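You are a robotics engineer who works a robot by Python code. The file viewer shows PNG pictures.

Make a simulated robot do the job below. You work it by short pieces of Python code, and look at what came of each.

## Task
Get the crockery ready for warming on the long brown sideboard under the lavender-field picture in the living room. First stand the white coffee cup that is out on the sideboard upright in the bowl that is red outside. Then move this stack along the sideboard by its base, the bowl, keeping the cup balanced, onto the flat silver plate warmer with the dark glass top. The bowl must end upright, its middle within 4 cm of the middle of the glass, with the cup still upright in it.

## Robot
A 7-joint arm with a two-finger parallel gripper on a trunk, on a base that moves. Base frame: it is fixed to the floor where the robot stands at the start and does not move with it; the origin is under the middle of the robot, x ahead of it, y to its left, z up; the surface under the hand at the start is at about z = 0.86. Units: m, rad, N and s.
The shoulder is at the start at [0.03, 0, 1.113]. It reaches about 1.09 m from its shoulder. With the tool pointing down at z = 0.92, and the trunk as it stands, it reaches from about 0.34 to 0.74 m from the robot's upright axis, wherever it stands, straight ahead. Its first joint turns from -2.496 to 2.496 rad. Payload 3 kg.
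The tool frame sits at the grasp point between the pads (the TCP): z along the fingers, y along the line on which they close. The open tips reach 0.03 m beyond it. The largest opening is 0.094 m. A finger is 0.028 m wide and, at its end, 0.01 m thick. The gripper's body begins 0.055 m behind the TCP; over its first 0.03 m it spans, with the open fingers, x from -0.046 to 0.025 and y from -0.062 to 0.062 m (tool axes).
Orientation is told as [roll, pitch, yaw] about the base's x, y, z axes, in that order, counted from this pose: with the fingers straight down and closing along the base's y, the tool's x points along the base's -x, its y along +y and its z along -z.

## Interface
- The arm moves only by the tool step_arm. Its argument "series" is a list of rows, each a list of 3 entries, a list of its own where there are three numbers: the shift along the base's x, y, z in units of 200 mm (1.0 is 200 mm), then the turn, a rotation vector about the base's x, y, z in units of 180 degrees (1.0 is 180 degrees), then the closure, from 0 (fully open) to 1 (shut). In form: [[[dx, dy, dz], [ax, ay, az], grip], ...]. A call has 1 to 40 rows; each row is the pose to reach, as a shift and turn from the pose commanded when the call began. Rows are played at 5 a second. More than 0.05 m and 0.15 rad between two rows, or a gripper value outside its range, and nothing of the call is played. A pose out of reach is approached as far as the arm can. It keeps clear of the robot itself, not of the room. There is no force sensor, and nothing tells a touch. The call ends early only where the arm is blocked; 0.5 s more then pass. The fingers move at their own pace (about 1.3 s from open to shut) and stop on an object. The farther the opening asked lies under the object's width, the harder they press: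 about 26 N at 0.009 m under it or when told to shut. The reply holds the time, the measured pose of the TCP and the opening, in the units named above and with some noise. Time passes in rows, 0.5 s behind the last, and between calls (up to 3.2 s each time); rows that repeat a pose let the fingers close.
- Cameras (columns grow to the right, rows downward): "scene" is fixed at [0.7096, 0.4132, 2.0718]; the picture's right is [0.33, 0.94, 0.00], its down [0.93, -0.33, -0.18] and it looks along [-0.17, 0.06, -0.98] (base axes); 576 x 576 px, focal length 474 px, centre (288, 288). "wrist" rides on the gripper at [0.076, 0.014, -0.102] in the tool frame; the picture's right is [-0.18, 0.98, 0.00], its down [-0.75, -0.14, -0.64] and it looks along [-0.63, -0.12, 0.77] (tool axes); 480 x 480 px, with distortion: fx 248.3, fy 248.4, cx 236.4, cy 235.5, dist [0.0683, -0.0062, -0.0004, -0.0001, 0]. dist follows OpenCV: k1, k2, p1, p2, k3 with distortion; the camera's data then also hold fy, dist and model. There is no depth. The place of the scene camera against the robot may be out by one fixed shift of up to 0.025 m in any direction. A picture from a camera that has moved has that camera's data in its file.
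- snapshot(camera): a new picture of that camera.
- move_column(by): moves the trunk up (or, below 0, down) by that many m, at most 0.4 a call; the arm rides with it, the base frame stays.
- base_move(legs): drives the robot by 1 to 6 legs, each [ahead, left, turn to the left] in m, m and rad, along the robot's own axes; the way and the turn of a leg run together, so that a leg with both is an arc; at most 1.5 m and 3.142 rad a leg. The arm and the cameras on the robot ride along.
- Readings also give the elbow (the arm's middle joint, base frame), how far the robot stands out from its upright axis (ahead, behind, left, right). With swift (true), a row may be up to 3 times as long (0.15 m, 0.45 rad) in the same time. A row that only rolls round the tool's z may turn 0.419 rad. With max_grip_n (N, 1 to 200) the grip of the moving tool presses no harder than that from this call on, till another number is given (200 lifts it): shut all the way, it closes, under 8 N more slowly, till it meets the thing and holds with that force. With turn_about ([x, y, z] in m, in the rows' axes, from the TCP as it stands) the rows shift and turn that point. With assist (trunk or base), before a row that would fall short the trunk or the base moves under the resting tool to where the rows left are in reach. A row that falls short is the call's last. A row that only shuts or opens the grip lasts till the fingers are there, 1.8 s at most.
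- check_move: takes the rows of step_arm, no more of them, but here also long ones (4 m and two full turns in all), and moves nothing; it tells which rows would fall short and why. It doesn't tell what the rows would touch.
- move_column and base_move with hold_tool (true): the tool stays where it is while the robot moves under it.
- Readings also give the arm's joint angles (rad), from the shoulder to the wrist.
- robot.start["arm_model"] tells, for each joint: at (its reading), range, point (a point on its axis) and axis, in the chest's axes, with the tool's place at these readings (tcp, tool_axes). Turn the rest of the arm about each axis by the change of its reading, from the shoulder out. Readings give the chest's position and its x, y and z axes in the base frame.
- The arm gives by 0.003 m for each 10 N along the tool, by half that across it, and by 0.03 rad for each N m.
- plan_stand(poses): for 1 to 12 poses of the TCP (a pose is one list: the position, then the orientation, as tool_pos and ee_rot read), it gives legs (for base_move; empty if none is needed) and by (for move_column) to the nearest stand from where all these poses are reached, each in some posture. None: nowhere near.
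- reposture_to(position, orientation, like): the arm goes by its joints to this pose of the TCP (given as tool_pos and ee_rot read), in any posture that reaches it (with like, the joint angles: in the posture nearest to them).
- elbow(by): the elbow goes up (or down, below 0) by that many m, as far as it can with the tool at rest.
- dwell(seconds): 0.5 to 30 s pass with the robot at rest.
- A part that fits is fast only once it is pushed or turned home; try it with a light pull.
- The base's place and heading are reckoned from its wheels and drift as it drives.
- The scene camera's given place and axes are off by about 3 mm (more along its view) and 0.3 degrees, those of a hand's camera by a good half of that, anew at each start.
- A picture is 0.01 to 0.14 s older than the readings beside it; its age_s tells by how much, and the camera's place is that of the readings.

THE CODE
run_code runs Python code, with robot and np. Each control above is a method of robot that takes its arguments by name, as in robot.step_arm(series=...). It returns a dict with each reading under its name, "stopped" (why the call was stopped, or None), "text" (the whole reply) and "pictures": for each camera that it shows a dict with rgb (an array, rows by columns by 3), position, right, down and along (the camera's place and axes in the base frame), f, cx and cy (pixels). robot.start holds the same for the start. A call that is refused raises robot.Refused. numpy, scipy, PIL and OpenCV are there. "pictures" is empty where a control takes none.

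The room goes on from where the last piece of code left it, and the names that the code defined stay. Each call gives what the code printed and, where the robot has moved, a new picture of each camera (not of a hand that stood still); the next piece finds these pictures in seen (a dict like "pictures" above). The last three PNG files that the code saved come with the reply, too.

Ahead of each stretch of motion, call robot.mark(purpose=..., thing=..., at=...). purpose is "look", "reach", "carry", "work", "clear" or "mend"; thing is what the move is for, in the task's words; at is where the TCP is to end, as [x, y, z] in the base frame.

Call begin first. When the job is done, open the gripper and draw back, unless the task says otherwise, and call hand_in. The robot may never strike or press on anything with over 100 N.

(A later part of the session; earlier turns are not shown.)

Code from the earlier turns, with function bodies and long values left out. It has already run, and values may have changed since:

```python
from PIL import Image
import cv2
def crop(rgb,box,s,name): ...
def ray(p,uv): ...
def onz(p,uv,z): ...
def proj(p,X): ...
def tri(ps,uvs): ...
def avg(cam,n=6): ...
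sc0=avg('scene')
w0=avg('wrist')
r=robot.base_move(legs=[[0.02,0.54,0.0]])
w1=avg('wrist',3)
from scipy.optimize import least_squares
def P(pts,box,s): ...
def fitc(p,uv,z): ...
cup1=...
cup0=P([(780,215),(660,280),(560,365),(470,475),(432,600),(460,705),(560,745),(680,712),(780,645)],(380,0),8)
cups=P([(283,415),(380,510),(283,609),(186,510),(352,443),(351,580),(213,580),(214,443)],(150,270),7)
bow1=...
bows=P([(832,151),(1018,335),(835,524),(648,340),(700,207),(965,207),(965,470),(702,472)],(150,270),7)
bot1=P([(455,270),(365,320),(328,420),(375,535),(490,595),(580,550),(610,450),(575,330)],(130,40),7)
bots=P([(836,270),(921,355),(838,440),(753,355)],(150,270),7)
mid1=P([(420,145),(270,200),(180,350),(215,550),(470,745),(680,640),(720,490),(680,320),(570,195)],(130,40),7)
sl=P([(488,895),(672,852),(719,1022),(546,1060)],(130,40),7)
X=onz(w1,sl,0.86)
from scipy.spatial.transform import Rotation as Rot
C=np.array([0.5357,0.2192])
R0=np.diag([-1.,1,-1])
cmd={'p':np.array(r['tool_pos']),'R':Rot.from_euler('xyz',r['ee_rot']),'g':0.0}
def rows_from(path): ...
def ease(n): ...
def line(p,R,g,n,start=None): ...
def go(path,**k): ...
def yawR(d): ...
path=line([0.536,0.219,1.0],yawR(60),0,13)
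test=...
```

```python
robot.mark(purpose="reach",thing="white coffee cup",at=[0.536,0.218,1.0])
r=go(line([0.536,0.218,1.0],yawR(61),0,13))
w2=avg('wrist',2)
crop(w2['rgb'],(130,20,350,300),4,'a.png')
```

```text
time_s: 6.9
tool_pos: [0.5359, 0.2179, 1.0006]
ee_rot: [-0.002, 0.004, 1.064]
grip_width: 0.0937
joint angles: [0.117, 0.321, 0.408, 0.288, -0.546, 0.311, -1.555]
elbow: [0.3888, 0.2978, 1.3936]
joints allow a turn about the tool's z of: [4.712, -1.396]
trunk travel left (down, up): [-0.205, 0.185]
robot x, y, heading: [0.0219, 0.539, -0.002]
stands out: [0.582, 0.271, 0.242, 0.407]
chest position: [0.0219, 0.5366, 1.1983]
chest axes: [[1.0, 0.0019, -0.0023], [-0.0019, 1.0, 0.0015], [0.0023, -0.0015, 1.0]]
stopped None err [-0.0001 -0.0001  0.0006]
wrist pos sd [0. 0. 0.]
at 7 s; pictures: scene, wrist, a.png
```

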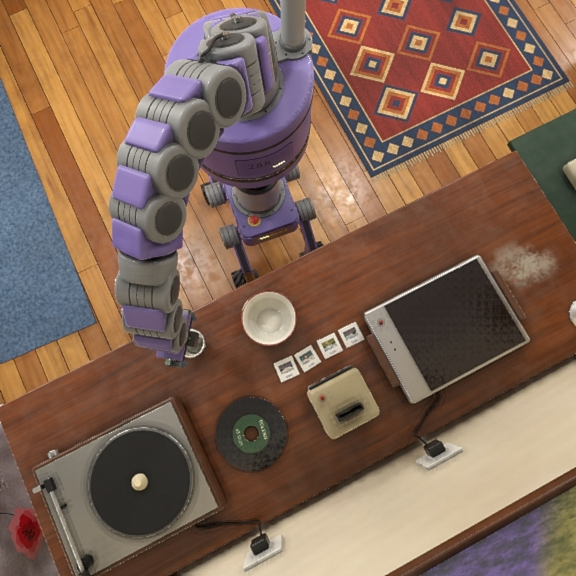

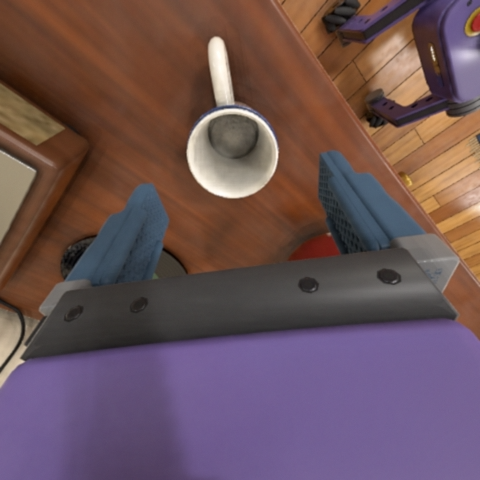

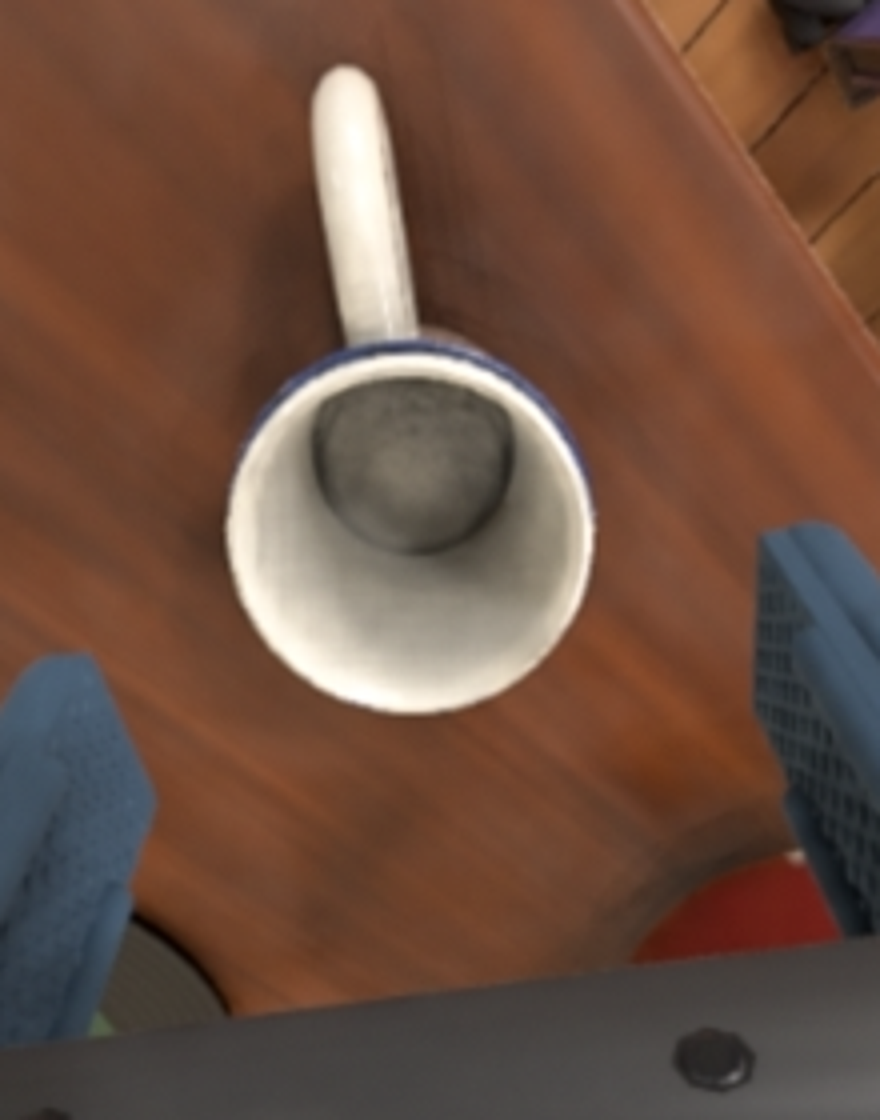

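```python
cup2=P([(400,365),(500,395),(570,470),(584,550),(545,645),(480,693),(410,705),(320,680),(260,615),(238,530),(265,440),(320,388)],(130,20),4)
cup2o=P([(400,338),(510,370),(594,500),(575,620),(410,714),(260,630),(226,530),(280,390)],(130,20),4)
for z in(0.915,0.92,0.925,0.93):
    print(z,'cup',fitc(w2,cup2,z),fitc(w2,cup2o,z),fitc(w1,cup1,z),fitc(w0,cup0,z))
cb=P([(313,450),(340,520),(415,553),(490,520),(514,455),(500,405),(325,405)],(130,20),4)
for z in (0.865,0.87,0.875): print(z,'inner bottom',fitc(w2,cb,z))
C=fitc(w2,cup2,0.922)[:2]
for z in (0.89,0.90,0.91,0.92):
    a=onz(w2,P([(345,65)],(130,20),4),z)[0]; print(z,np.linalg.norm(a[:2]-C),np.degrees(np.arctan2(*(a[:2]-C)[::-1])))
# handle profile: intersect w1 / w0 rays with the handle's plane
h=np.array([np.cos(np.radians(-119)),np.sin(np.radians(-119)),0]);n=np.array([-h[1],h[0],0])
def onplane(p,uv,X0,n):
    d=ray(p,uv);t=((X0-p['position'])@n)/(d@n);return p['position']+d*t[:,None]
C1=np.r_[fitc(w1,cup1,0.922)[:2],0]
X=onplane(w1,P([(275,390),(200,360),(130,330),(100,295),(130,262),(200,252),(280,265),(330,280)],(0,80),10),C1,n)
print(np.c_[(X-C1)@h,X[:,2]])
def overlay(p,circs,box,s,name,pts=None):
    im=np.array(Image.fromarray(p['rgb']).crop(box).resize(((box[2]-box[0])*s,(box[3]-box[1])*s),Image.BICUBIC))
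    t=np.linspace(0,2*np.pi,60)
    for (x,y,z,R) in circs:
        uv=(proj(p,np.c_[x+R*np.cos(t),y+R*np.sin(t),z+0*t])+0.5-box[:2])*s
        for u in uv: cv2.circle(im,(int(u[0]),int(u[1])),2,(0,255,0),-1)
    if pts is not None:
        for u in (proj(p,pts)+0.5-box[:2])*s: cv2.circle(im,(int(u[0]),int(u[1])),3,(255,0,255),-1)
    Image.fromarray(im).save(name)
overlay(w1,[(C1[0],C1[1],0.922,0.0342),(C1[0],C1[1],0.865,0.026)],(0,80,110,170),10,'a.png')
```

```text
0.915 cup [0.5404 0.2187 0.0337 0.0002] [0.5396 0.2179 0.0364 0.0004] [0.5363 0.2132 0.0331 0.0005] [0.5386 0.2249 0.0325 0.0005]
0.92 cup [0.539  0.2171 0.0328 0.0002] [0.5382 0.2164 0.0354 0.0004] [0.5353 0.2168 0.0327 0.0005] [0.5374 0.2214 0.0321 0.0005]
0.925 cup [0.5376 0.2156 0.032  0.0002] [0.5368 0.2149 0.0345 0.0003] [0.5343 0.2205 0.0322 0.0005] [0.5361 0.218  0.0317 0.0005]
0.93 cup [0.5362 0.214  0.0311 0.0002] [0.5354 0.2134 0.0335 0.0003] [0.5334 0.2241 0.0318 0.0005] [0.5349 0.2145 0.0313 0.0005]
0.865 inner bottom [0.539  0.2167 0.023  0.0003]
0.87 inner bottom [0.538  0.2155 0.0225 0.0003]
0.875 inner bottom [0.5369 0.2143 0.022  0.0003]
0.89 0.06953089980689356 -120.81198046940706
0.9 0.06978438918397119 -121.4029463030361
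0.91 0.0700452483649237 -121.98957246920072
0.92 0.07031339532498727 -122.57178497328793
[[0.0404 0.9113]
 [0.0502 0.9096]
 [0.0595 0.9075]
 [0.0671 0.9   ]
 [0.071  0.887 ]
 [0.0684 0.8764]
 [0.0609 0.8719]
 [0.0549 0.8714]]
at 7 s; pictures: a.png
```

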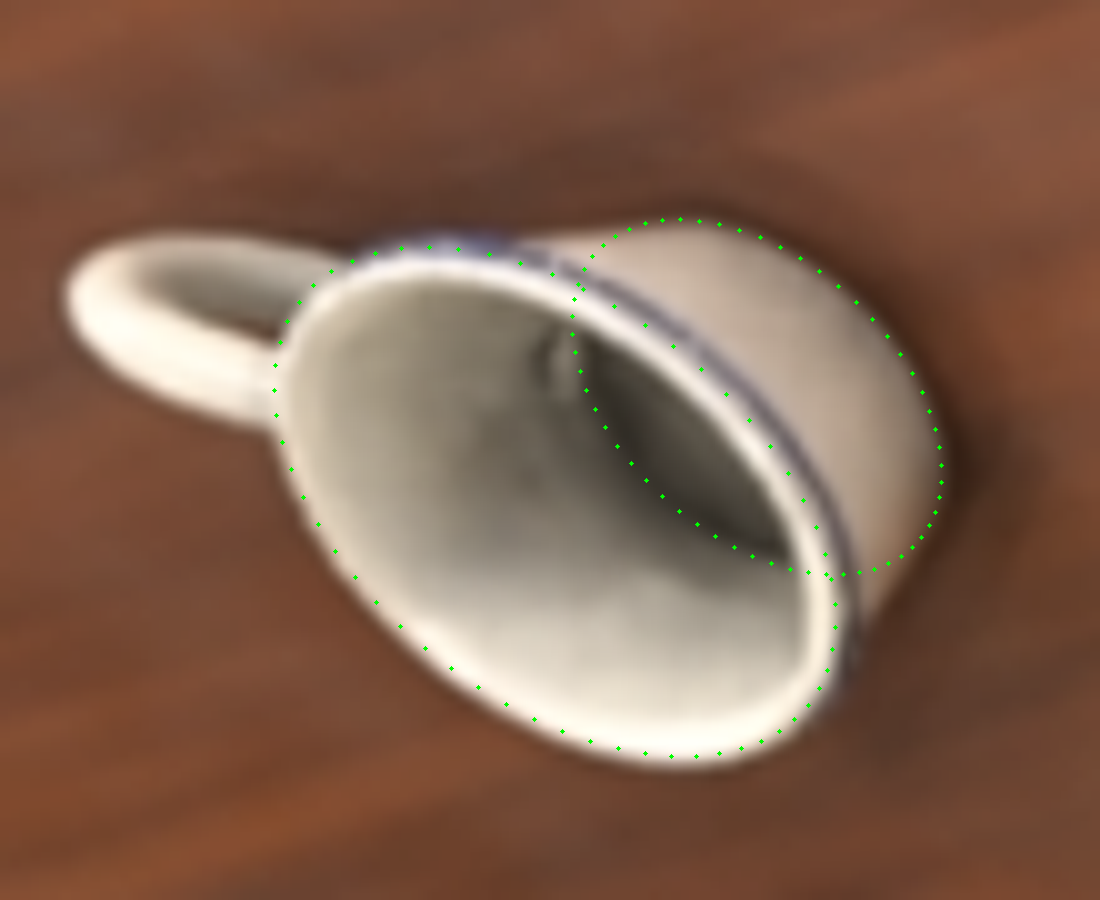

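```python
H1=P([(270,428),(200,412),(130,375),(80,330),(66,295),(85,258),(130,236),(190,231),(270,240),(340,258)],(0,80),10)
H0=P([(500,360),(420,310),(330,272),(260,263),(205,290),(186,335),(205,370),(260,405),(320,437)],(380,0),8)
H2=P([(345,340),(328,250),(313,150),(314,100),(345,65),(378,90),(395,170),(410,270),(418,335)],(130,20),4)
def hcurve(q):
    ang,r0,a,zc,b,sk,tr=q
    t=np.linspace(-np.pi/2-0.2,np.pi/2+0.2,300)
    rr=r0+a*np.cos(t)+0.003*np.sin(t); zz=zc+b*np.sin(t)+sk*np.cos(t)
    return np.c_[rr*np.cos(ang),rr*np.sin(ang),zz],rr,zz
for zr in (0.92,0.923,0.927):
    views=[(w0,H0,fitc(w0,cup0,zr)),(w1,H1,fitc(w1,cup1,zr)),(w2,H2,fitc(w2,cup2,zr))]
    def res(q):
        K,_,_=hcurve(q);out=[]
        for p,H,c in views:
            Kk=K+[c[0],c[1],0]-p['position']
            for d in ray(p,H):
                d=d/np.linalg.norm(d); out.append(np.linalg.norm(np.cross(Kk,d),axis=1).min()-q[6])
        return np.r_[out,(q[1]-0.029)*0.2]*1000
    s=least_squares(res,[np.radians(-121),0.029,0.036,0.897,0.017,0.0,0.005],x_scale=[.05,.01,.01,.01,.01,.01,.005])
    print(zr,np.degrees(s.x[0]),s.x[1:],np.sqrt(np.mean(s.fun**2)))
    K,rr,zz=hcurve(s.x); print(np.c_[rr,zz][::30].T)
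    if zr==0.923: hq=s.x
K,_,_=hcurve(hq)
c=fitc(w1,cup1,0.923);overlay(w1,[],(0,80,110,170),8,'a.png',K[::8]+[c[0],c[1],0])
c=fitc(w0,cup0,0.923);overlay(w0,[(c[0],c[1],0.865,0.026)],(380,0,480,120),7,'b.png',K[::8]+[c[0],c[1],0])
overlay(w2,[(0.5425,0.418,0.864,0.035),(0.5425,0.418,0.88,0.048),(0.5425,0.418,0.90,0.059)],(260,200,380,290),8,'c.png')
```

```text
0.92 -120.64261937268728 [0.0312 0.0338 0.8923 0.0209 0.0002 0.0055] 0.47730662752785213
[[0.0215 0.0334 0.0451 0.055  0.0619 0.065  0.0638 0.0586 0.05   0.039 ]
 [0.8717 0.8716 0.8741 0.8788 0.8853 0.8926 0.8998 0.9061 0.9107 0.913 ]]
0.923 -120.67490426213068 [0.0316 0.0327 0.8953 0.0212 0.0003 0.0054] 0.48748221348169407
[[0.0221 0.0337 0.045  0.0546 0.0613 0.0643 0.0633 0.0582 0.0499 0.0392]
 [0.8744 0.8744 0.8769 0.8817 0.8883 0.8957 0.903  0.9094 0.914  0.9163]]
0.927 -120.71982904420679 [0.0319 0.0315 0.8993 0.0215 0.0004 0.0052] 0.5276767722186335
[[0.0227 0.0339 0.0447 0.054  0.0605 0.0635 0.0625 0.0577 0.0496 0.0394]
 [0.8781 0.8781 0.8807 0.8856 0.8923 0.8998 0.9073 0.9137 0.9184 0.9206]]
at 7 s; pictures: a.png, b.png, c.png
```

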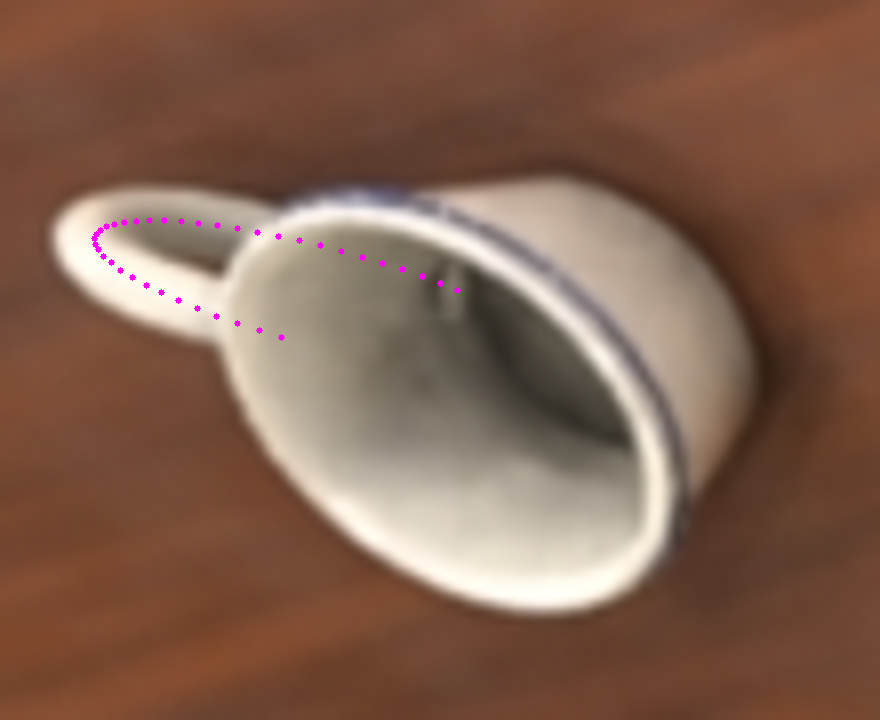

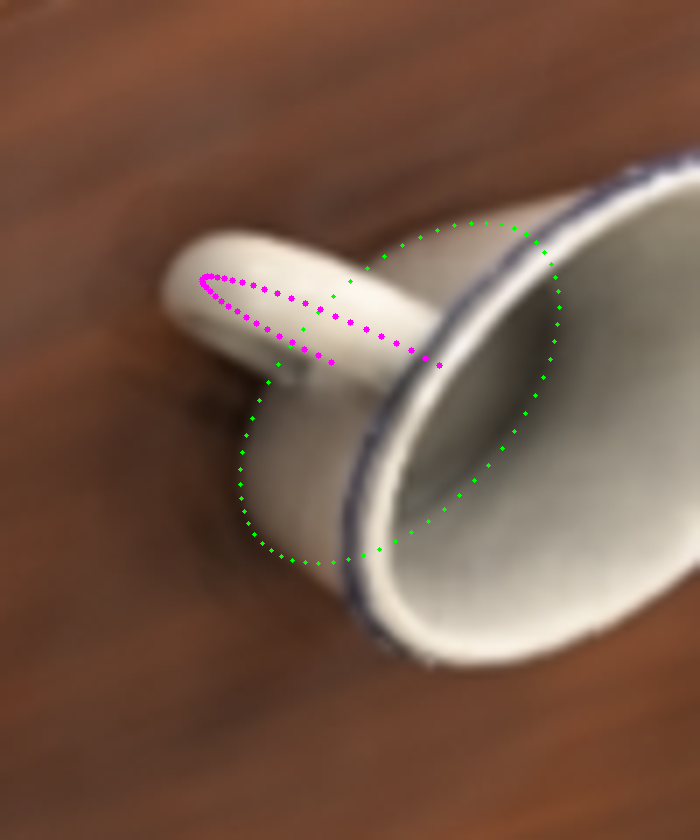

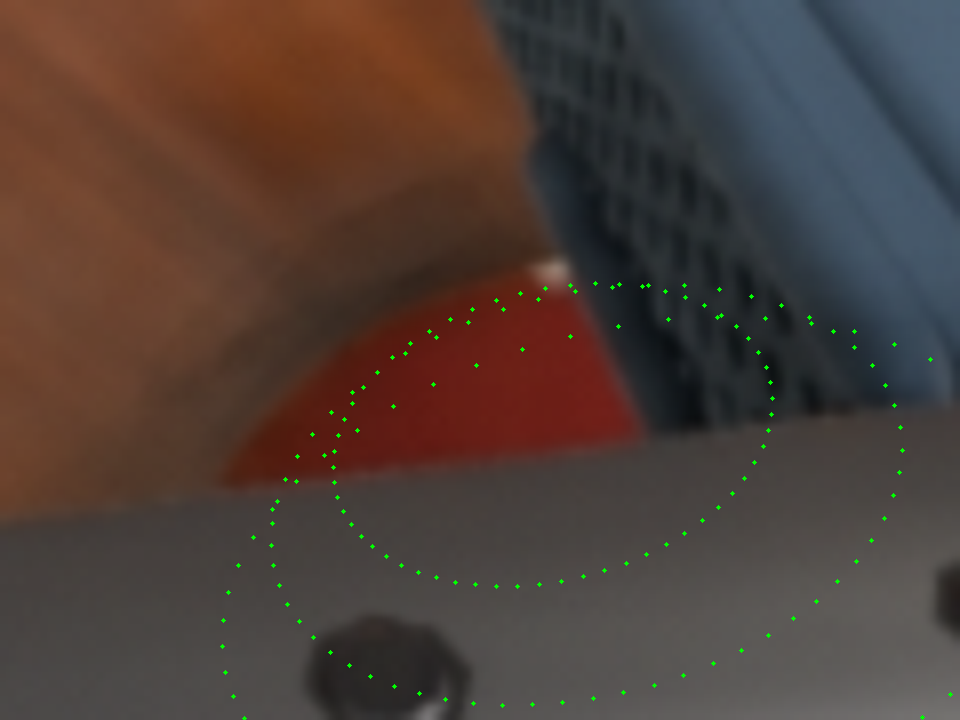

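```python
B=np.array([0.5445,0.417])
sil=P([(225,480),(270,425),(330,365),(400,318),(470,283),(530,260)],(260,200),8)
for z in np.arange(0.86,0.931,0.01):
    print(round(z,3),np.linalg.norm(onz(w2,sil,z)[:,:2]-B,axis=1))
def enh(p,box,s,name,lo,hi):
    a=p['rgb'].astype(float).mean(2); a=np.clip((a-lo)/(hi-lo),0,1)*255
    crop(a.astype(np.uint8),box,s,name)
enh(w1,(130,40,260,170),7,'a.png',140,255)
enh(sc0,(235,285,305,355),13,'b.png',130,230)
```

```text
0.86 [0.0505 0.0431 0.0382 0.0359 0.0361 0.0378]
0.87 [0.0519 0.0474 0.0454 0.0447 0.0454 0.0467]
0.88 [0.0553 0.0533 0.0533 0.0537 0.0546 0.0558]
0.89 [0.0603 0.0602 0.0617 0.0628 0.0639 0.0649]
0.9 [0.0666 0.0679 0.0704 0.072  0.0732 0.074 ]
0.91 [0.0739 0.0762 0.0793 0.0812 0.0825 0.0832]
0.92 [0.0819 0.0849 0.0884 0.0905 0.0917 0.0923]
0.93 [0.0904 0.0938 0.0976 0.0998 0.101  0.1015]
at 7 s; pictures: a.png, b.png
```

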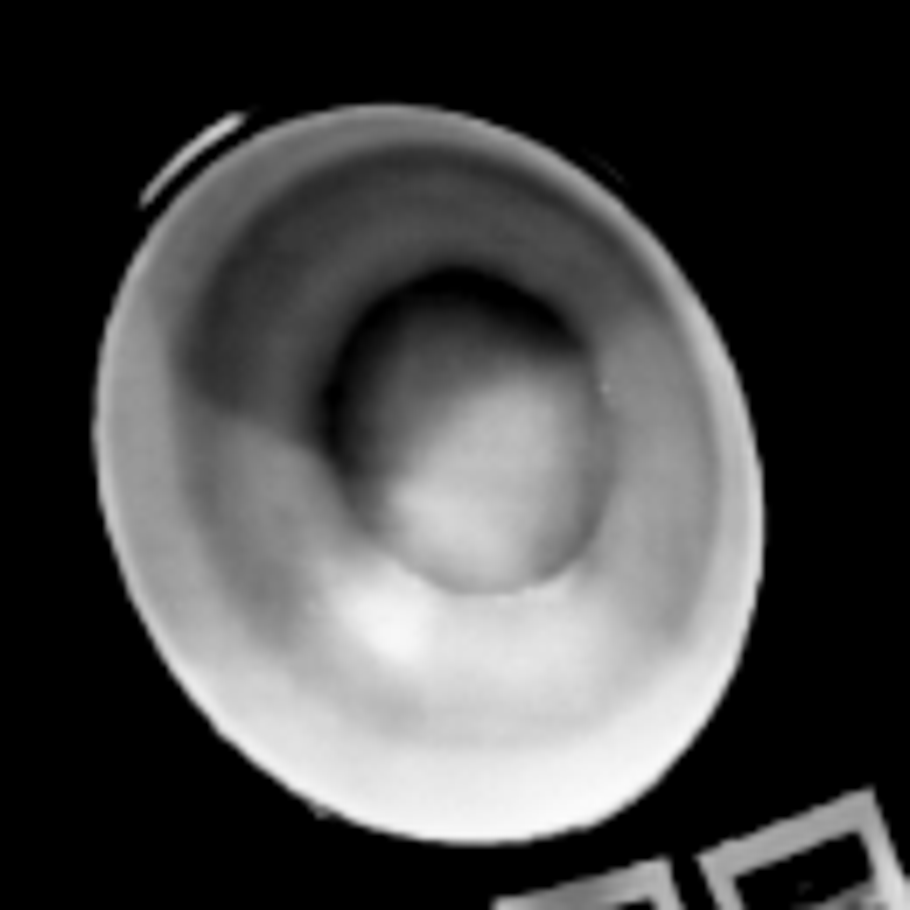

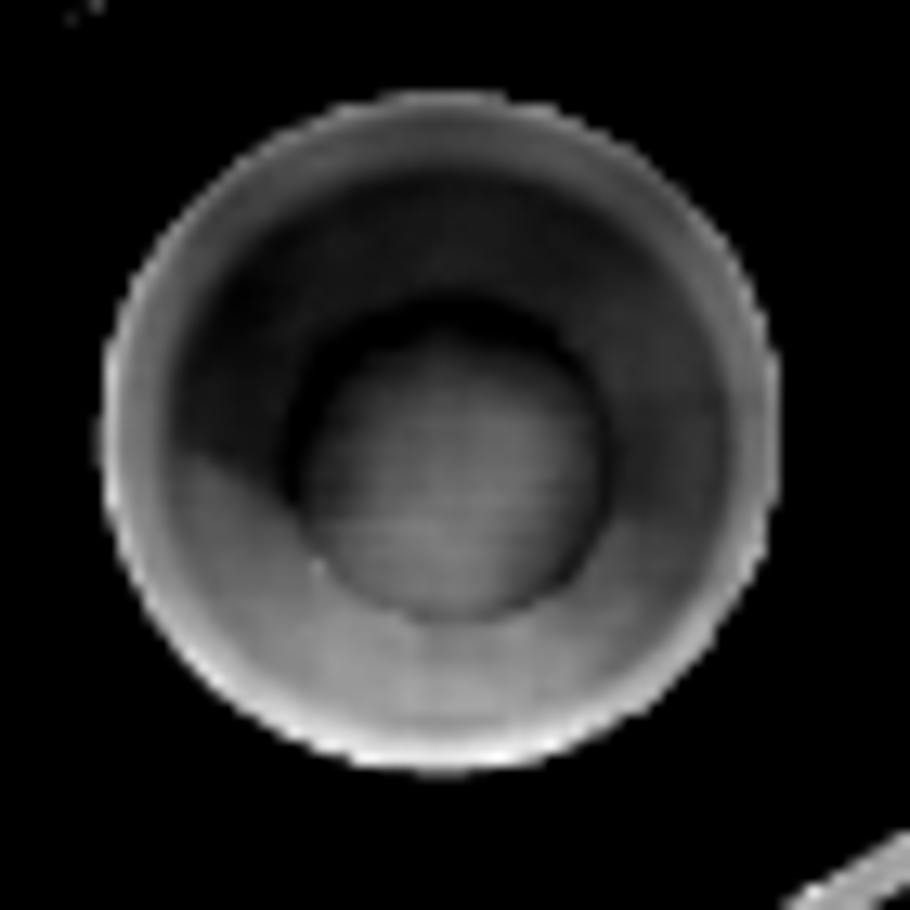

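```python
robot.mark(purpose="reach",thing="white coffee cup",at=[0.538,0.2163,0.933])
path=line([0.538,0.2163,0.933],yawR(59.5),0,7)
path+=[(path[-1][0],path[-1][1],1.0)]
r=go(path,max_grip_n=20)
w3=avg('wrist',2)
crop(w3['rgb'],(100,0,380,300),3,'a.png')
```

```text
time_s: 10.0
tool_pos: [0.5377, 0.2163, 0.9354]
ee_rot: [0.0, -0.003, 1.04]
grip_width: 0.0658
joint angles: [0.094, 0.377, 0.419, 0.272, -0.435, 0.279, -1.618]
elbow: [0.4081, 0.2989, 1.3408]
joints allow a turn about the tool's z of: [4.712, -1.396]
trunk travel left (down, up): [-0.205, 0.185]
robot x, y, heading: [0.0219, 0.5389, -0.002]
stands out: [0.584, 0.271, 0.242, 0.409]
chest position: [0.0219, 0.5366, 1.1984]
chest axes: [[1.0, 0.0019, -0.0023], [-0.0019, 1.0, 0.0015], [0.0023, -0.0015, 1.0]]
stopped None err [-0.0003  0.      0.0024]
wrist pos sd [0. 0. 0.]
at 10 s; pictures: scene, wrist, a.png
```

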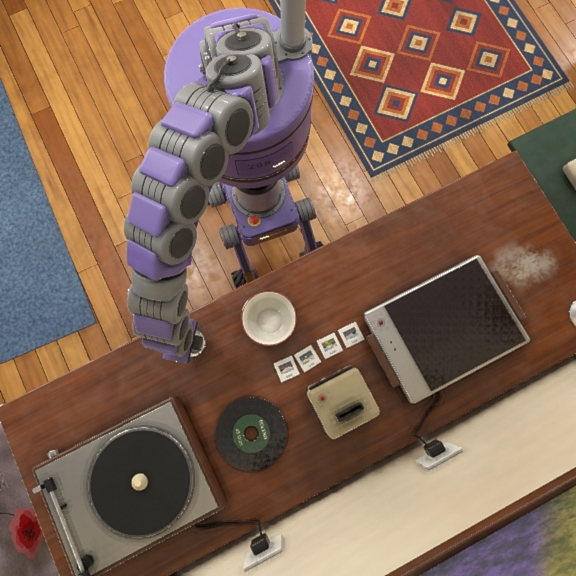

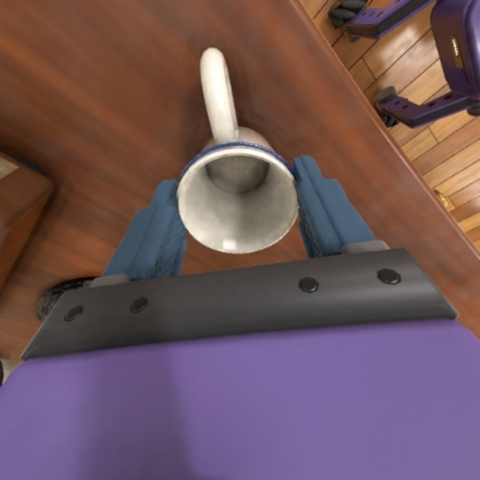

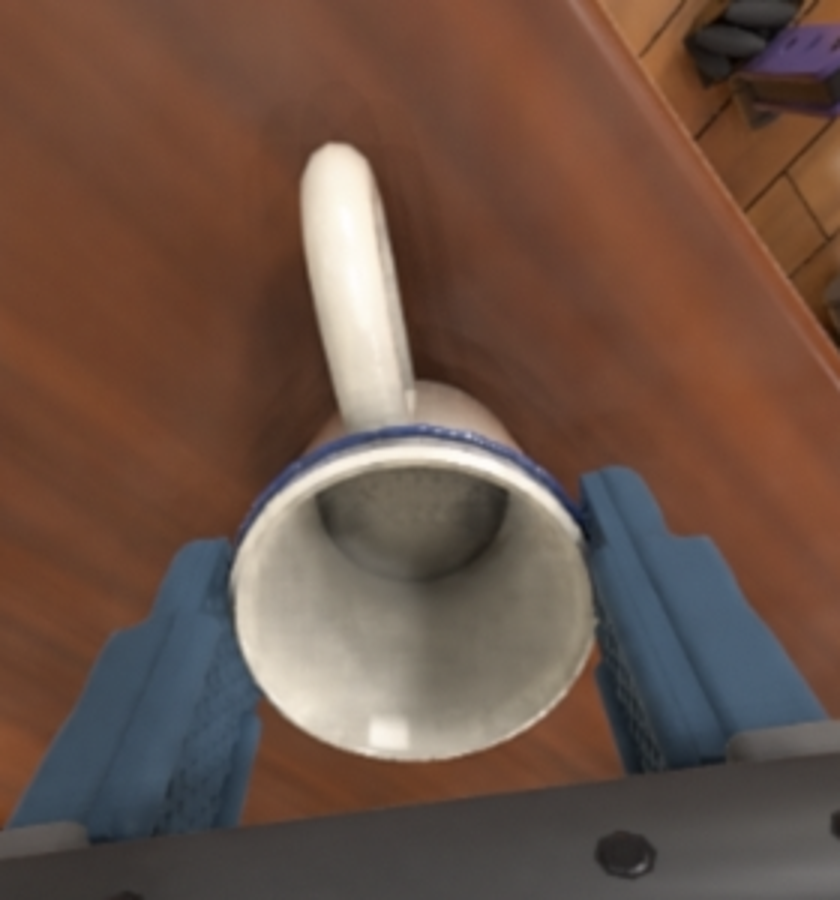

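```python
cup3=P([(410,452),(500,472),(565,525),(588,610),(555,690),(490,740),(420,754),(340,740),(270,685),(241,600),(265,525),(330,470)],(100,0),3)
for z in(0.915,0.92,0.925,0.93):
    print(z,'cup',fitc(w3,cup3,z),fitc(w2,cup2,z))
c3=fitc(w3,cup3,0.923)
base=P([(430,380),(470,395),(500,425),(325,425)],(100,0),3)
for z in (0.86,0.865,0.87): print(z,np.linalg.norm(onz(w3,base,z)[:,:2]-c3[:2],axis=1))
for z in (0.89,0.90,0.91):
    a=onz(w3,P([(335,143)],(100,0),3),z)[0]; print(z,np.linalg.norm(a[:2]-c3[:2]),np.degrees(np.arctan2(*(a[:2]-c3[:2])[::-1])))
grasp_tcp=np.array(r['tool_pos'])
```

```text
0.915 cup [0.5406 0.2188 0.0342 0.0004] [0.5404 0.2187 0.0337 0.0002]
0.92 cup [0.5384 0.2163 0.0328 0.0004] [0.539  0.2171 0.0328 0.0002]
0.925 cup [0.5362 0.2137 0.0314 0.0004] [0.5376 0.2156 0.032  0.0002]
0.93 cup [0.534  0.2112 0.03   0.0004] [0.5362 0.214  0.0311 0.0002]
0.86 [0.0242 0.0243 0.0246 0.0251]
0.865 [0.0257 0.0255 0.0252 0.0257]
0.87 [0.0271 0.0267 0.0259 0.0264]
0.89 0.06797924823574161 -120.40308629510487
0.9 0.06850573862784182 -121.16535216449527
0.91 0.06904416821749458 -121.91586035803398
at 10 s; pictures: none, as the robot has not moved
```

```python
def sm(t): t=np.clip(t,0,1); return t*t*(3-2*t)
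def arc(p,R,g,n,zt,up=(0,0.5),lat=(0.2,1.0),dn=(0.6,1.0),gw=(0,1)):
    p0,Ra,g0=cmd['p'],cmd['R'],cmd['g'];p=np.array(p,float);rv=(R*Ra.inv()).as_rotvec();out=[]
    f=lambda t,w: sm((t-w[0])/(w[1]-w[0]))
    for t in np.arange(1,n+1)/n:
        s=f(t,lat);q=p0+(p-p0)*s
        q[2]=p0[2]+(zt-p0[2])*f(t,up)+(p[2]-zt)*f(t,dn)
        out.append((q,Rot.from_rotvec(rv*s)*Ra,g0+(g-g0)*f(t,gw)))
    return out
robot.mark(purpose="carry",thing="white coffee cup",at=[0.548,0.423,1.025])
r=go(arc([0.548,0.423,1.025],yawR(59.5),1.0,15,1.035))
w4=avg('wrist',2)
crop(w4['rgb'],(100,0,380,300),4,'a.png')
```

```text
time_s: 13.5
tool_pos: [0.5481, 0.4241, 1.0261]
ee_rot: [0.0, 0.0, 1.036]
grip_width: 0.0
joint angles: [0.038, 0.255, 0.239, 0.419, -0.529, 0.236, -1.002]
elbow: [0.4138, 0.4189, 1.4499]
joints allow a turn about the tool's z of: [4.538, -2.094]
trunk travel left (down, up): [-0.205, 0.185]
robot x, y, heading: [0.0219, 0.5389, -0.002]
stands out: [0.582, 0.27, 0.245, 0.241]
chest position: [0.0221, 0.5384, 1.1971]
chest axes: [[1.0, 0.0019, -0.0025], [-0.0019, 1.0, 0.0002], [0.0025, -0.0002, 1.0]]
stopped None err [0.0001 0.0011 0.0011]
wrist pos sd [0. 0. 0.]
at 13 s; pictures: scene, wrist, a.png
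```

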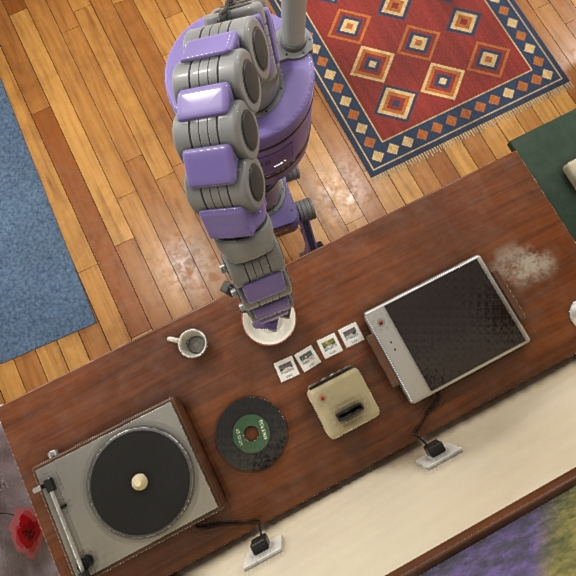

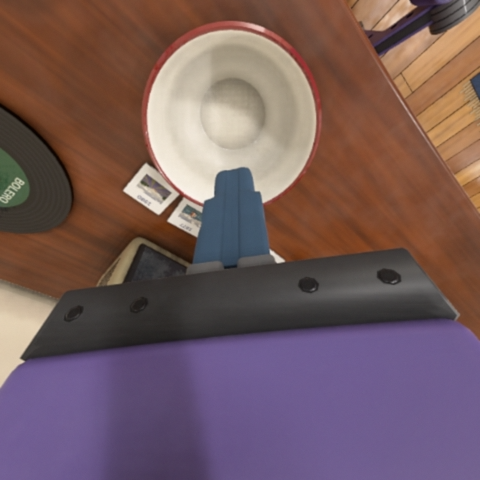

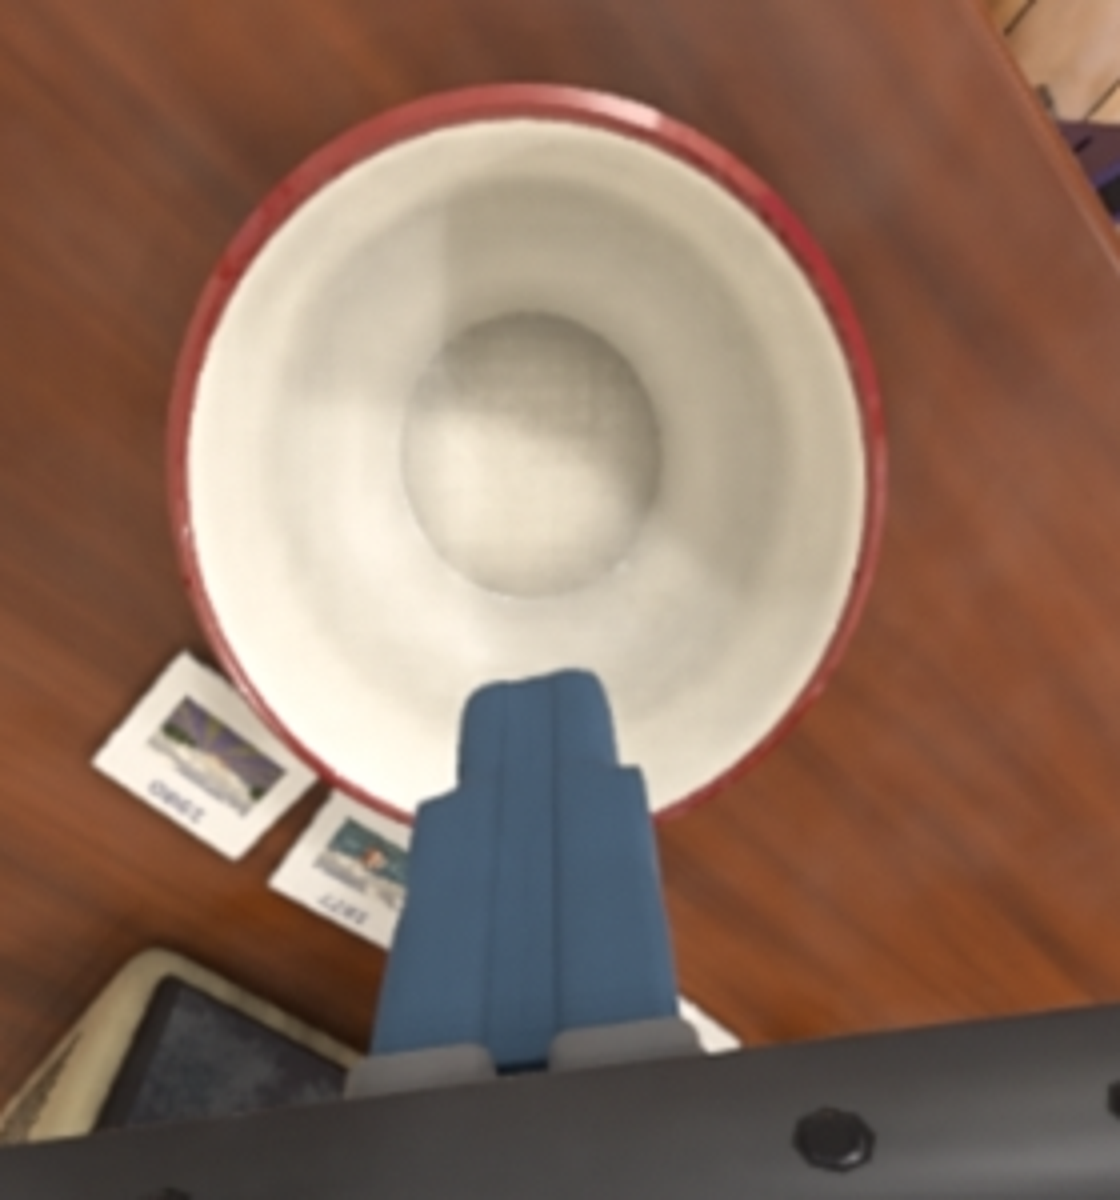

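```python
sc4=seen['scene']
def toolcam(p,tp,er):
    R=Rot.from_euler('xyz',er).as_matrix()@R0
    q=dict(p);q['position']=R.T@(p['position']-np.array(tp))
    for k in('right','down','along'): q[k]=R.T@p[k]
    return q
T=toolcam(w4,r['tool_pos'],r['ee_rot']);print(T['position'],T['along'])
crop(w0['rgb'],(290,130,410,270),7,'a.png')
crop(w3['rgb'],(260,130,380,270),7,'b.png')
crop(sc4['rgb'],(150,310,220,375),12,'c.png')
for nm,uv,y in [('openR',(320.5,153),0.047),('openL',(152,184),-0.047),('cupR',(294.5,158.5),0.033),('cupL',(175.5,180),-0.033),('shut',(232,168.5),0)]:
    print(nm,onplane(T,[uv],np.array([0,y,0]),np.array([0,1.,0])), 'x=.014',onplane(T,[uv],np.array([0.014,0,0]),np.array([1.,0,0])),'x=.01',onplane(T,[uv],np.array([0.01,0,0]),np.array([1.,0,0])))
bow4=P([(530,118),(680,160),(800,270),(865,470),(835,630),(760,745),(670,805),(400,808),(290,735),(215,610),(187,460),(225,300),(340,170)],(100,0),4)
bot4=P([(530,311),(620,345),(662,450),(630,555),(530,598),(440,555),(403,450),(440,350)],(100,0),4)
mid4=P([(530,175),(700,240),(790,430),(755,590),(330,600),(268,450),(330,270)],(100,0),4)
for z in (0.91,0.92,0.93): print(z,fitc(w4,bow4,z),fitc(w1,bow1,z))
for z in (0.86,0.865,0.87,0.875): print(z,fitc(w4,bot4,z),fitc(w1,bot1,z))
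for z in (0.88,0.89,0.90): print(z,fitc(w4,mid4,z),fitc(w1,mid1,z))
sl4=P([(187,651),(93,763),(234,860)],(100,0),4)
for z in (0.855,0.86,0.865): print(z,onz(w4,sl4,z)[:,:2].ravel(),onz(w1,sl[[0,3,2]],z)[:,:2].ravel())
```

```text
[ 0.0764  0.0132 -0.1031] [-0.6327 -0.1153  0.7658]
openR [[0.0181 0.047  0.0239]] x=.014 [[0.014  0.0494 0.0327]] x=.01 [[0.01   0.0517 0.0415]]
openL [[ 0.0162 -0.047   0.0268]] x=.014 [[ 0.014  -0.0492  0.0315]] x=.01 [[ 0.01   -0.0532  0.0401]]
cupR [[0.0201 0.033  0.0188]] x=.014 [[0.014  0.0351 0.032 ]] x=.01 [[0.01   0.0365 0.0407]]
cupL [[ 0.0161 -0.033   0.027 ]] x=.014 [[ 0.014  -0.0346  0.0316]] x=.01 [[ 0.01   -0.0377  0.0402]]
shut [[0.0165 0.     0.0283]] x=.014 [[ 0.014  -0.0006  0.0338]] x=.01 [[ 0.01   -0.0014  0.0426]]
0.91 [0.5507 0.4203 0.071  0.0003] [0.5472 0.4135 0.0683 0.0003]
0.92 [0.5483 0.4177 0.0677 0.0003] [0.545  0.4155 0.0666 0.0003]
0.93 [0.5459 0.4152 0.0645 0.0003] [0.5428 0.4176 0.0648 0.0003]
0.86 [0.5465 0.4168 0.0325 0.0003] [0.5435 0.4162 0.0317 0.0006]
0.865 [0.5456 0.4158 0.0319 0.0003] [0.5425 0.4171 0.0313 0.0006]
0.87 [0.5447 0.4149 0.0313 0.0003] [0.5416 0.4179 0.031  0.0006]
0.875 [0.5438 0.4139 0.0307 0.0003] [0.5407 0.4188 0.0306 0.0005]
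0.88 [0.5471 0.4177 0.0589 0.0013] [0.5459 0.4139 0.0578 0.0006]
0.89 [0.5451 0.4156 0.0566 0.0012] [0.5439 0.4158 0.0564 0.0005]
0.9 [0.5431 0.4135 0.0542 0.0012] [0.5419 0.4177 0.055  0.0005]
0.855 [0.6541 0.3889 0.7059 0.3918 0.7032 0.4422] [0.6494 0.3879 0.701  0.3903 0.6981 0.4421]
0.86 [0.6512 0.3885 0.7021 0.3913 0.6995 0.4408] [0.6472 0.3891 0.6983 0.3915 0.6954 0.4427]
0.865 [0.6484 0.3881 0.6983 0.3908 0.6957 0.4394] [0.6451 0.3903 0.6956 0.3927 0.6928 0.4433]
at 13 s; pictures: a.png, b.png, c.png
```

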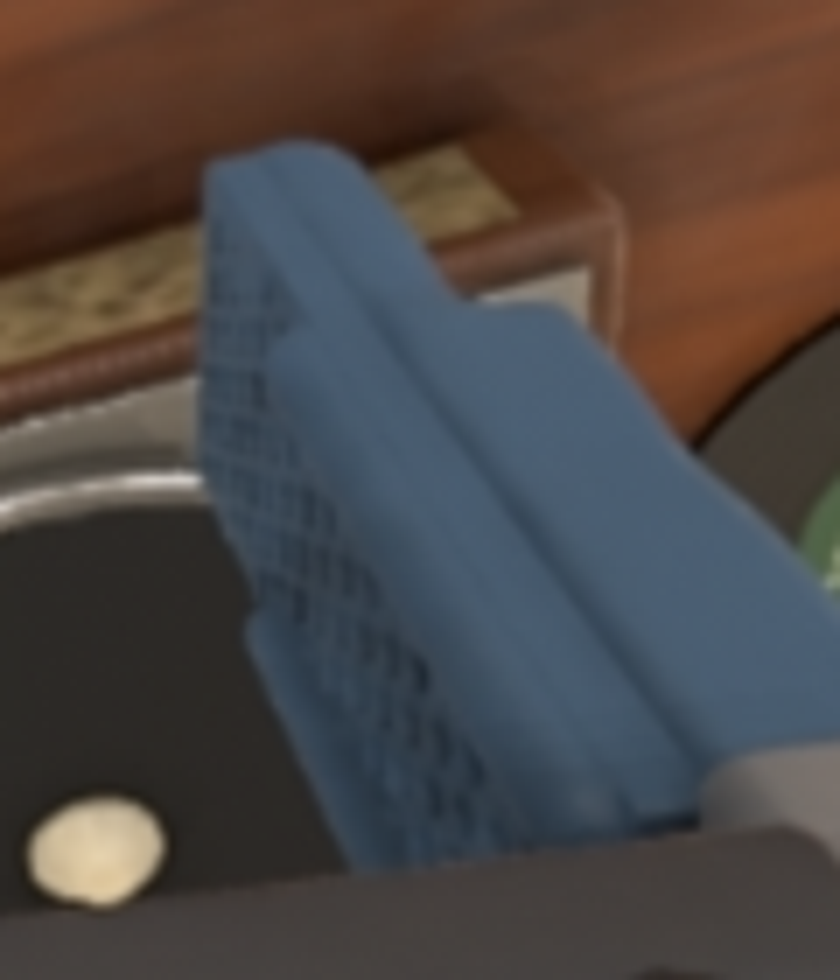

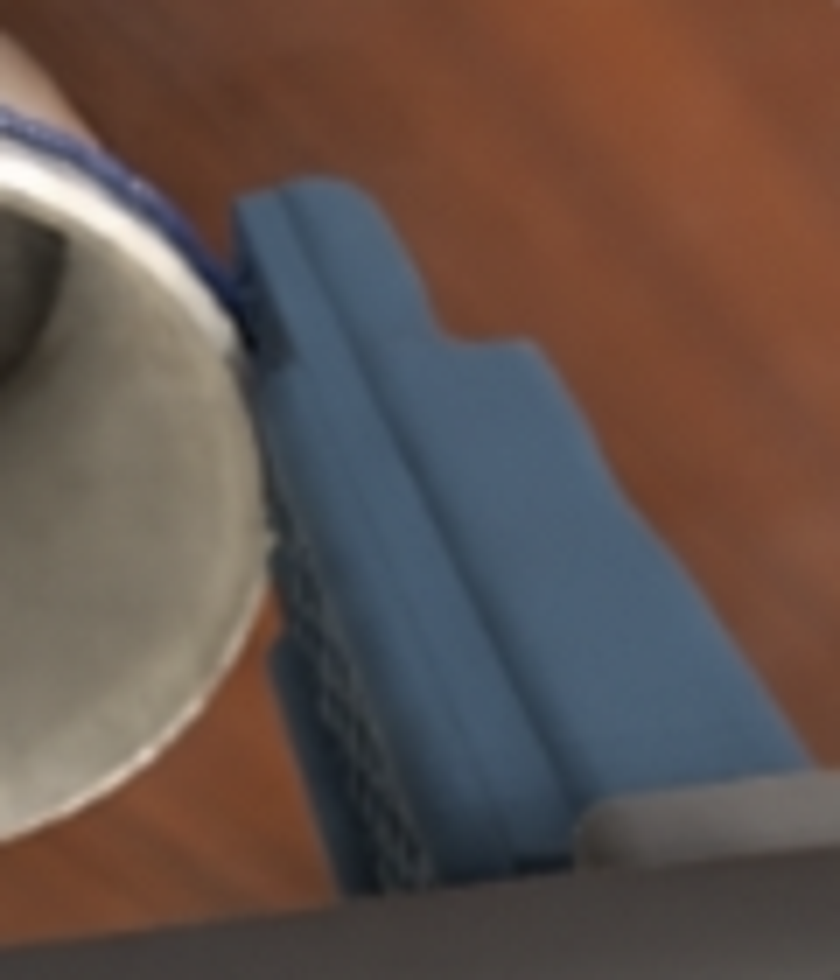

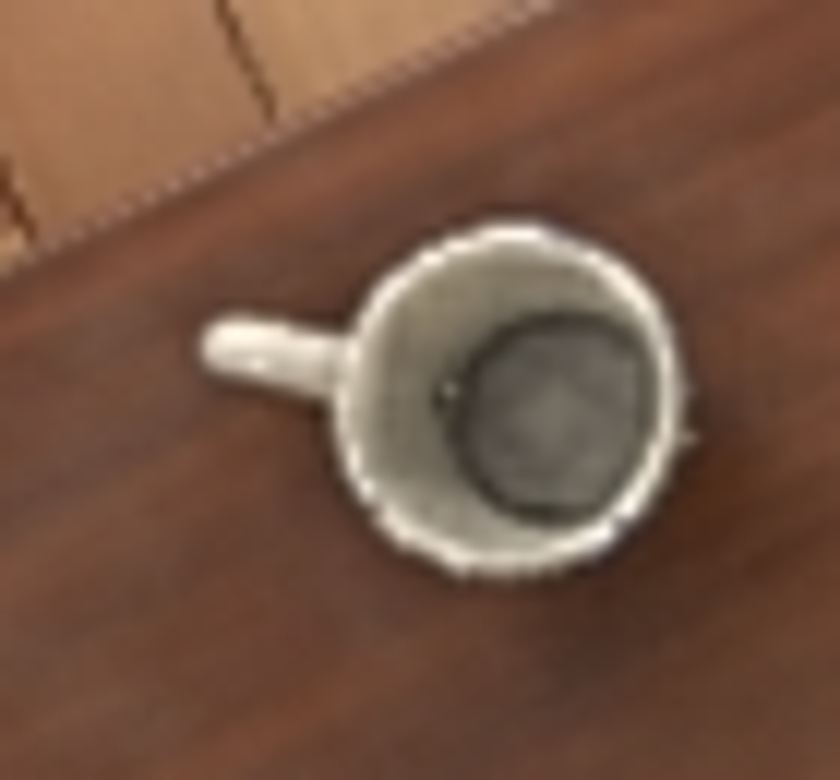

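```python
robot.mark(purpose="mend",thing="white coffee cup",at=[0.5405,0.2208,0.919])
path=arc([0.5405,0.2208,0.919],yawR(59.5),0.0,18,1.025,up=(0,0.3),lat=(0,0.65),dn=(0.45,1.0),gw=(0,0.15))
r=go(path,max_grip_n=200)
w5=seen5=r['pictures']['wrist']
r=go([(path[-1][0],path[-1][1],1.0)])
w6=avg('wrist',2)
crop(w5['rgb'],(100,0,380,300),3,'a.png')
crop(w6['rgb'],(100,0,380,300),3,'b.png')
```

```text
time_s: 17.6
tool_pos: [0.5419, 0.2222, 0.9203]
ee_rot: [0.003, -0.001, 1.038]
grip_width: 0.0941
joint angles: [0.054, 0.389, 0.436, 0.264, -0.417, 0.278, -1.63]
elbow: [0.4148, 0.3078, 1.3286]
joints allow a turn about the tool's z of: [4.712, -1.396]
trunk travel left (down, up): [-0.205, 0.185]
robot x, y, heading: [0.0219, 0.5389, -0.002]
stands out: [0.587, 0.271, 0.243, 0.403]
chest position: [0.0239, 0.5375, 1.196]
chest axes: [[1.0, 0.0019, -0.0025], [-0.0019, 1.0, 0.0014], [0.0025, -0.0014, 1.0]]
stopped None err [0.0014 0.0014 0.0013]
Traceback (most recent call last):
  File "code16", line 5, in <module>
    w5=seen5=r['pictures']['wrist']
             ~~~~~~~~~~~~~^^^^^^^^^
KeyError: 'wrist'
at 18 s; pictures: scene, wrist
```

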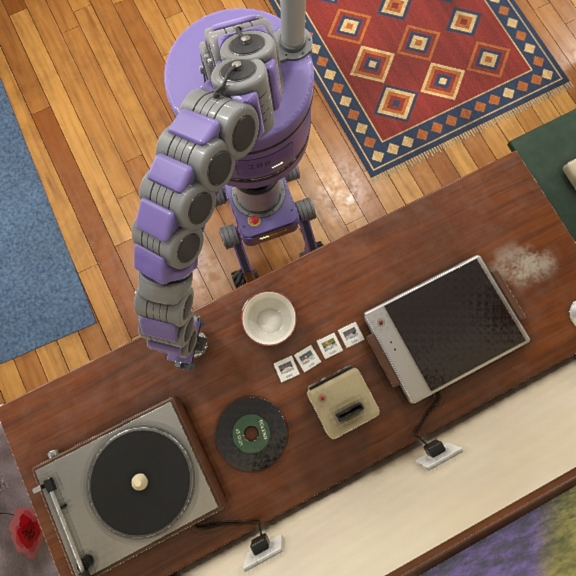

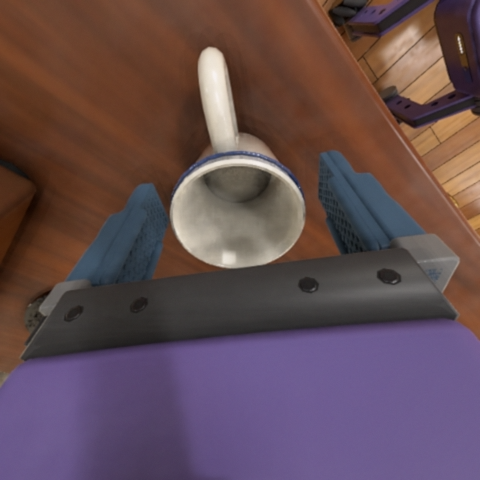

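```python
w5=seen['wrist']
r=go([(cmd['p'],cmd['R'],1.0)])
w6=avg('wrist',2)
crop(w5['rgb'],(100,0,380,300),3,'a.png')
crop(w6['rgb'],(100,0,380,300),3,'b.png')
```

```text
time_s: 18.7
tool_pos: [0.5414, 0.2223, 0.9205]
ee_rot: [-0.003, -0.002, 1.039]
grip_width: 0.0672
joint angles: [0.056, 0.387, 0.436, 0.265, -0.424, 0.274, -1.627]
elbow: [0.4131, 0.3061, 1.3276]
joints allow a turn about the tool's z of: [4.712, -1.396]
trunk travel left (down, up): [-0.205, 0.185]
robot x, y, heading: [0.0219, 0.5389, -0.002]
stands out: [0.586, 0.271, 0.243, 0.403]
chest position: [0.0238, 0.5375, 1.196]
chest axes: [[1.0, 0.0019, -0.0025], [-0.0019, 1.0, 0.0013], [0.0025, -0.0013, 1.0]]
stopped None err [0.0009 0.0015 0.0015]
wrist pos sd [0. 0. 0.]
at 19 s; pictures: scene, wrist, a.png, b.png
```

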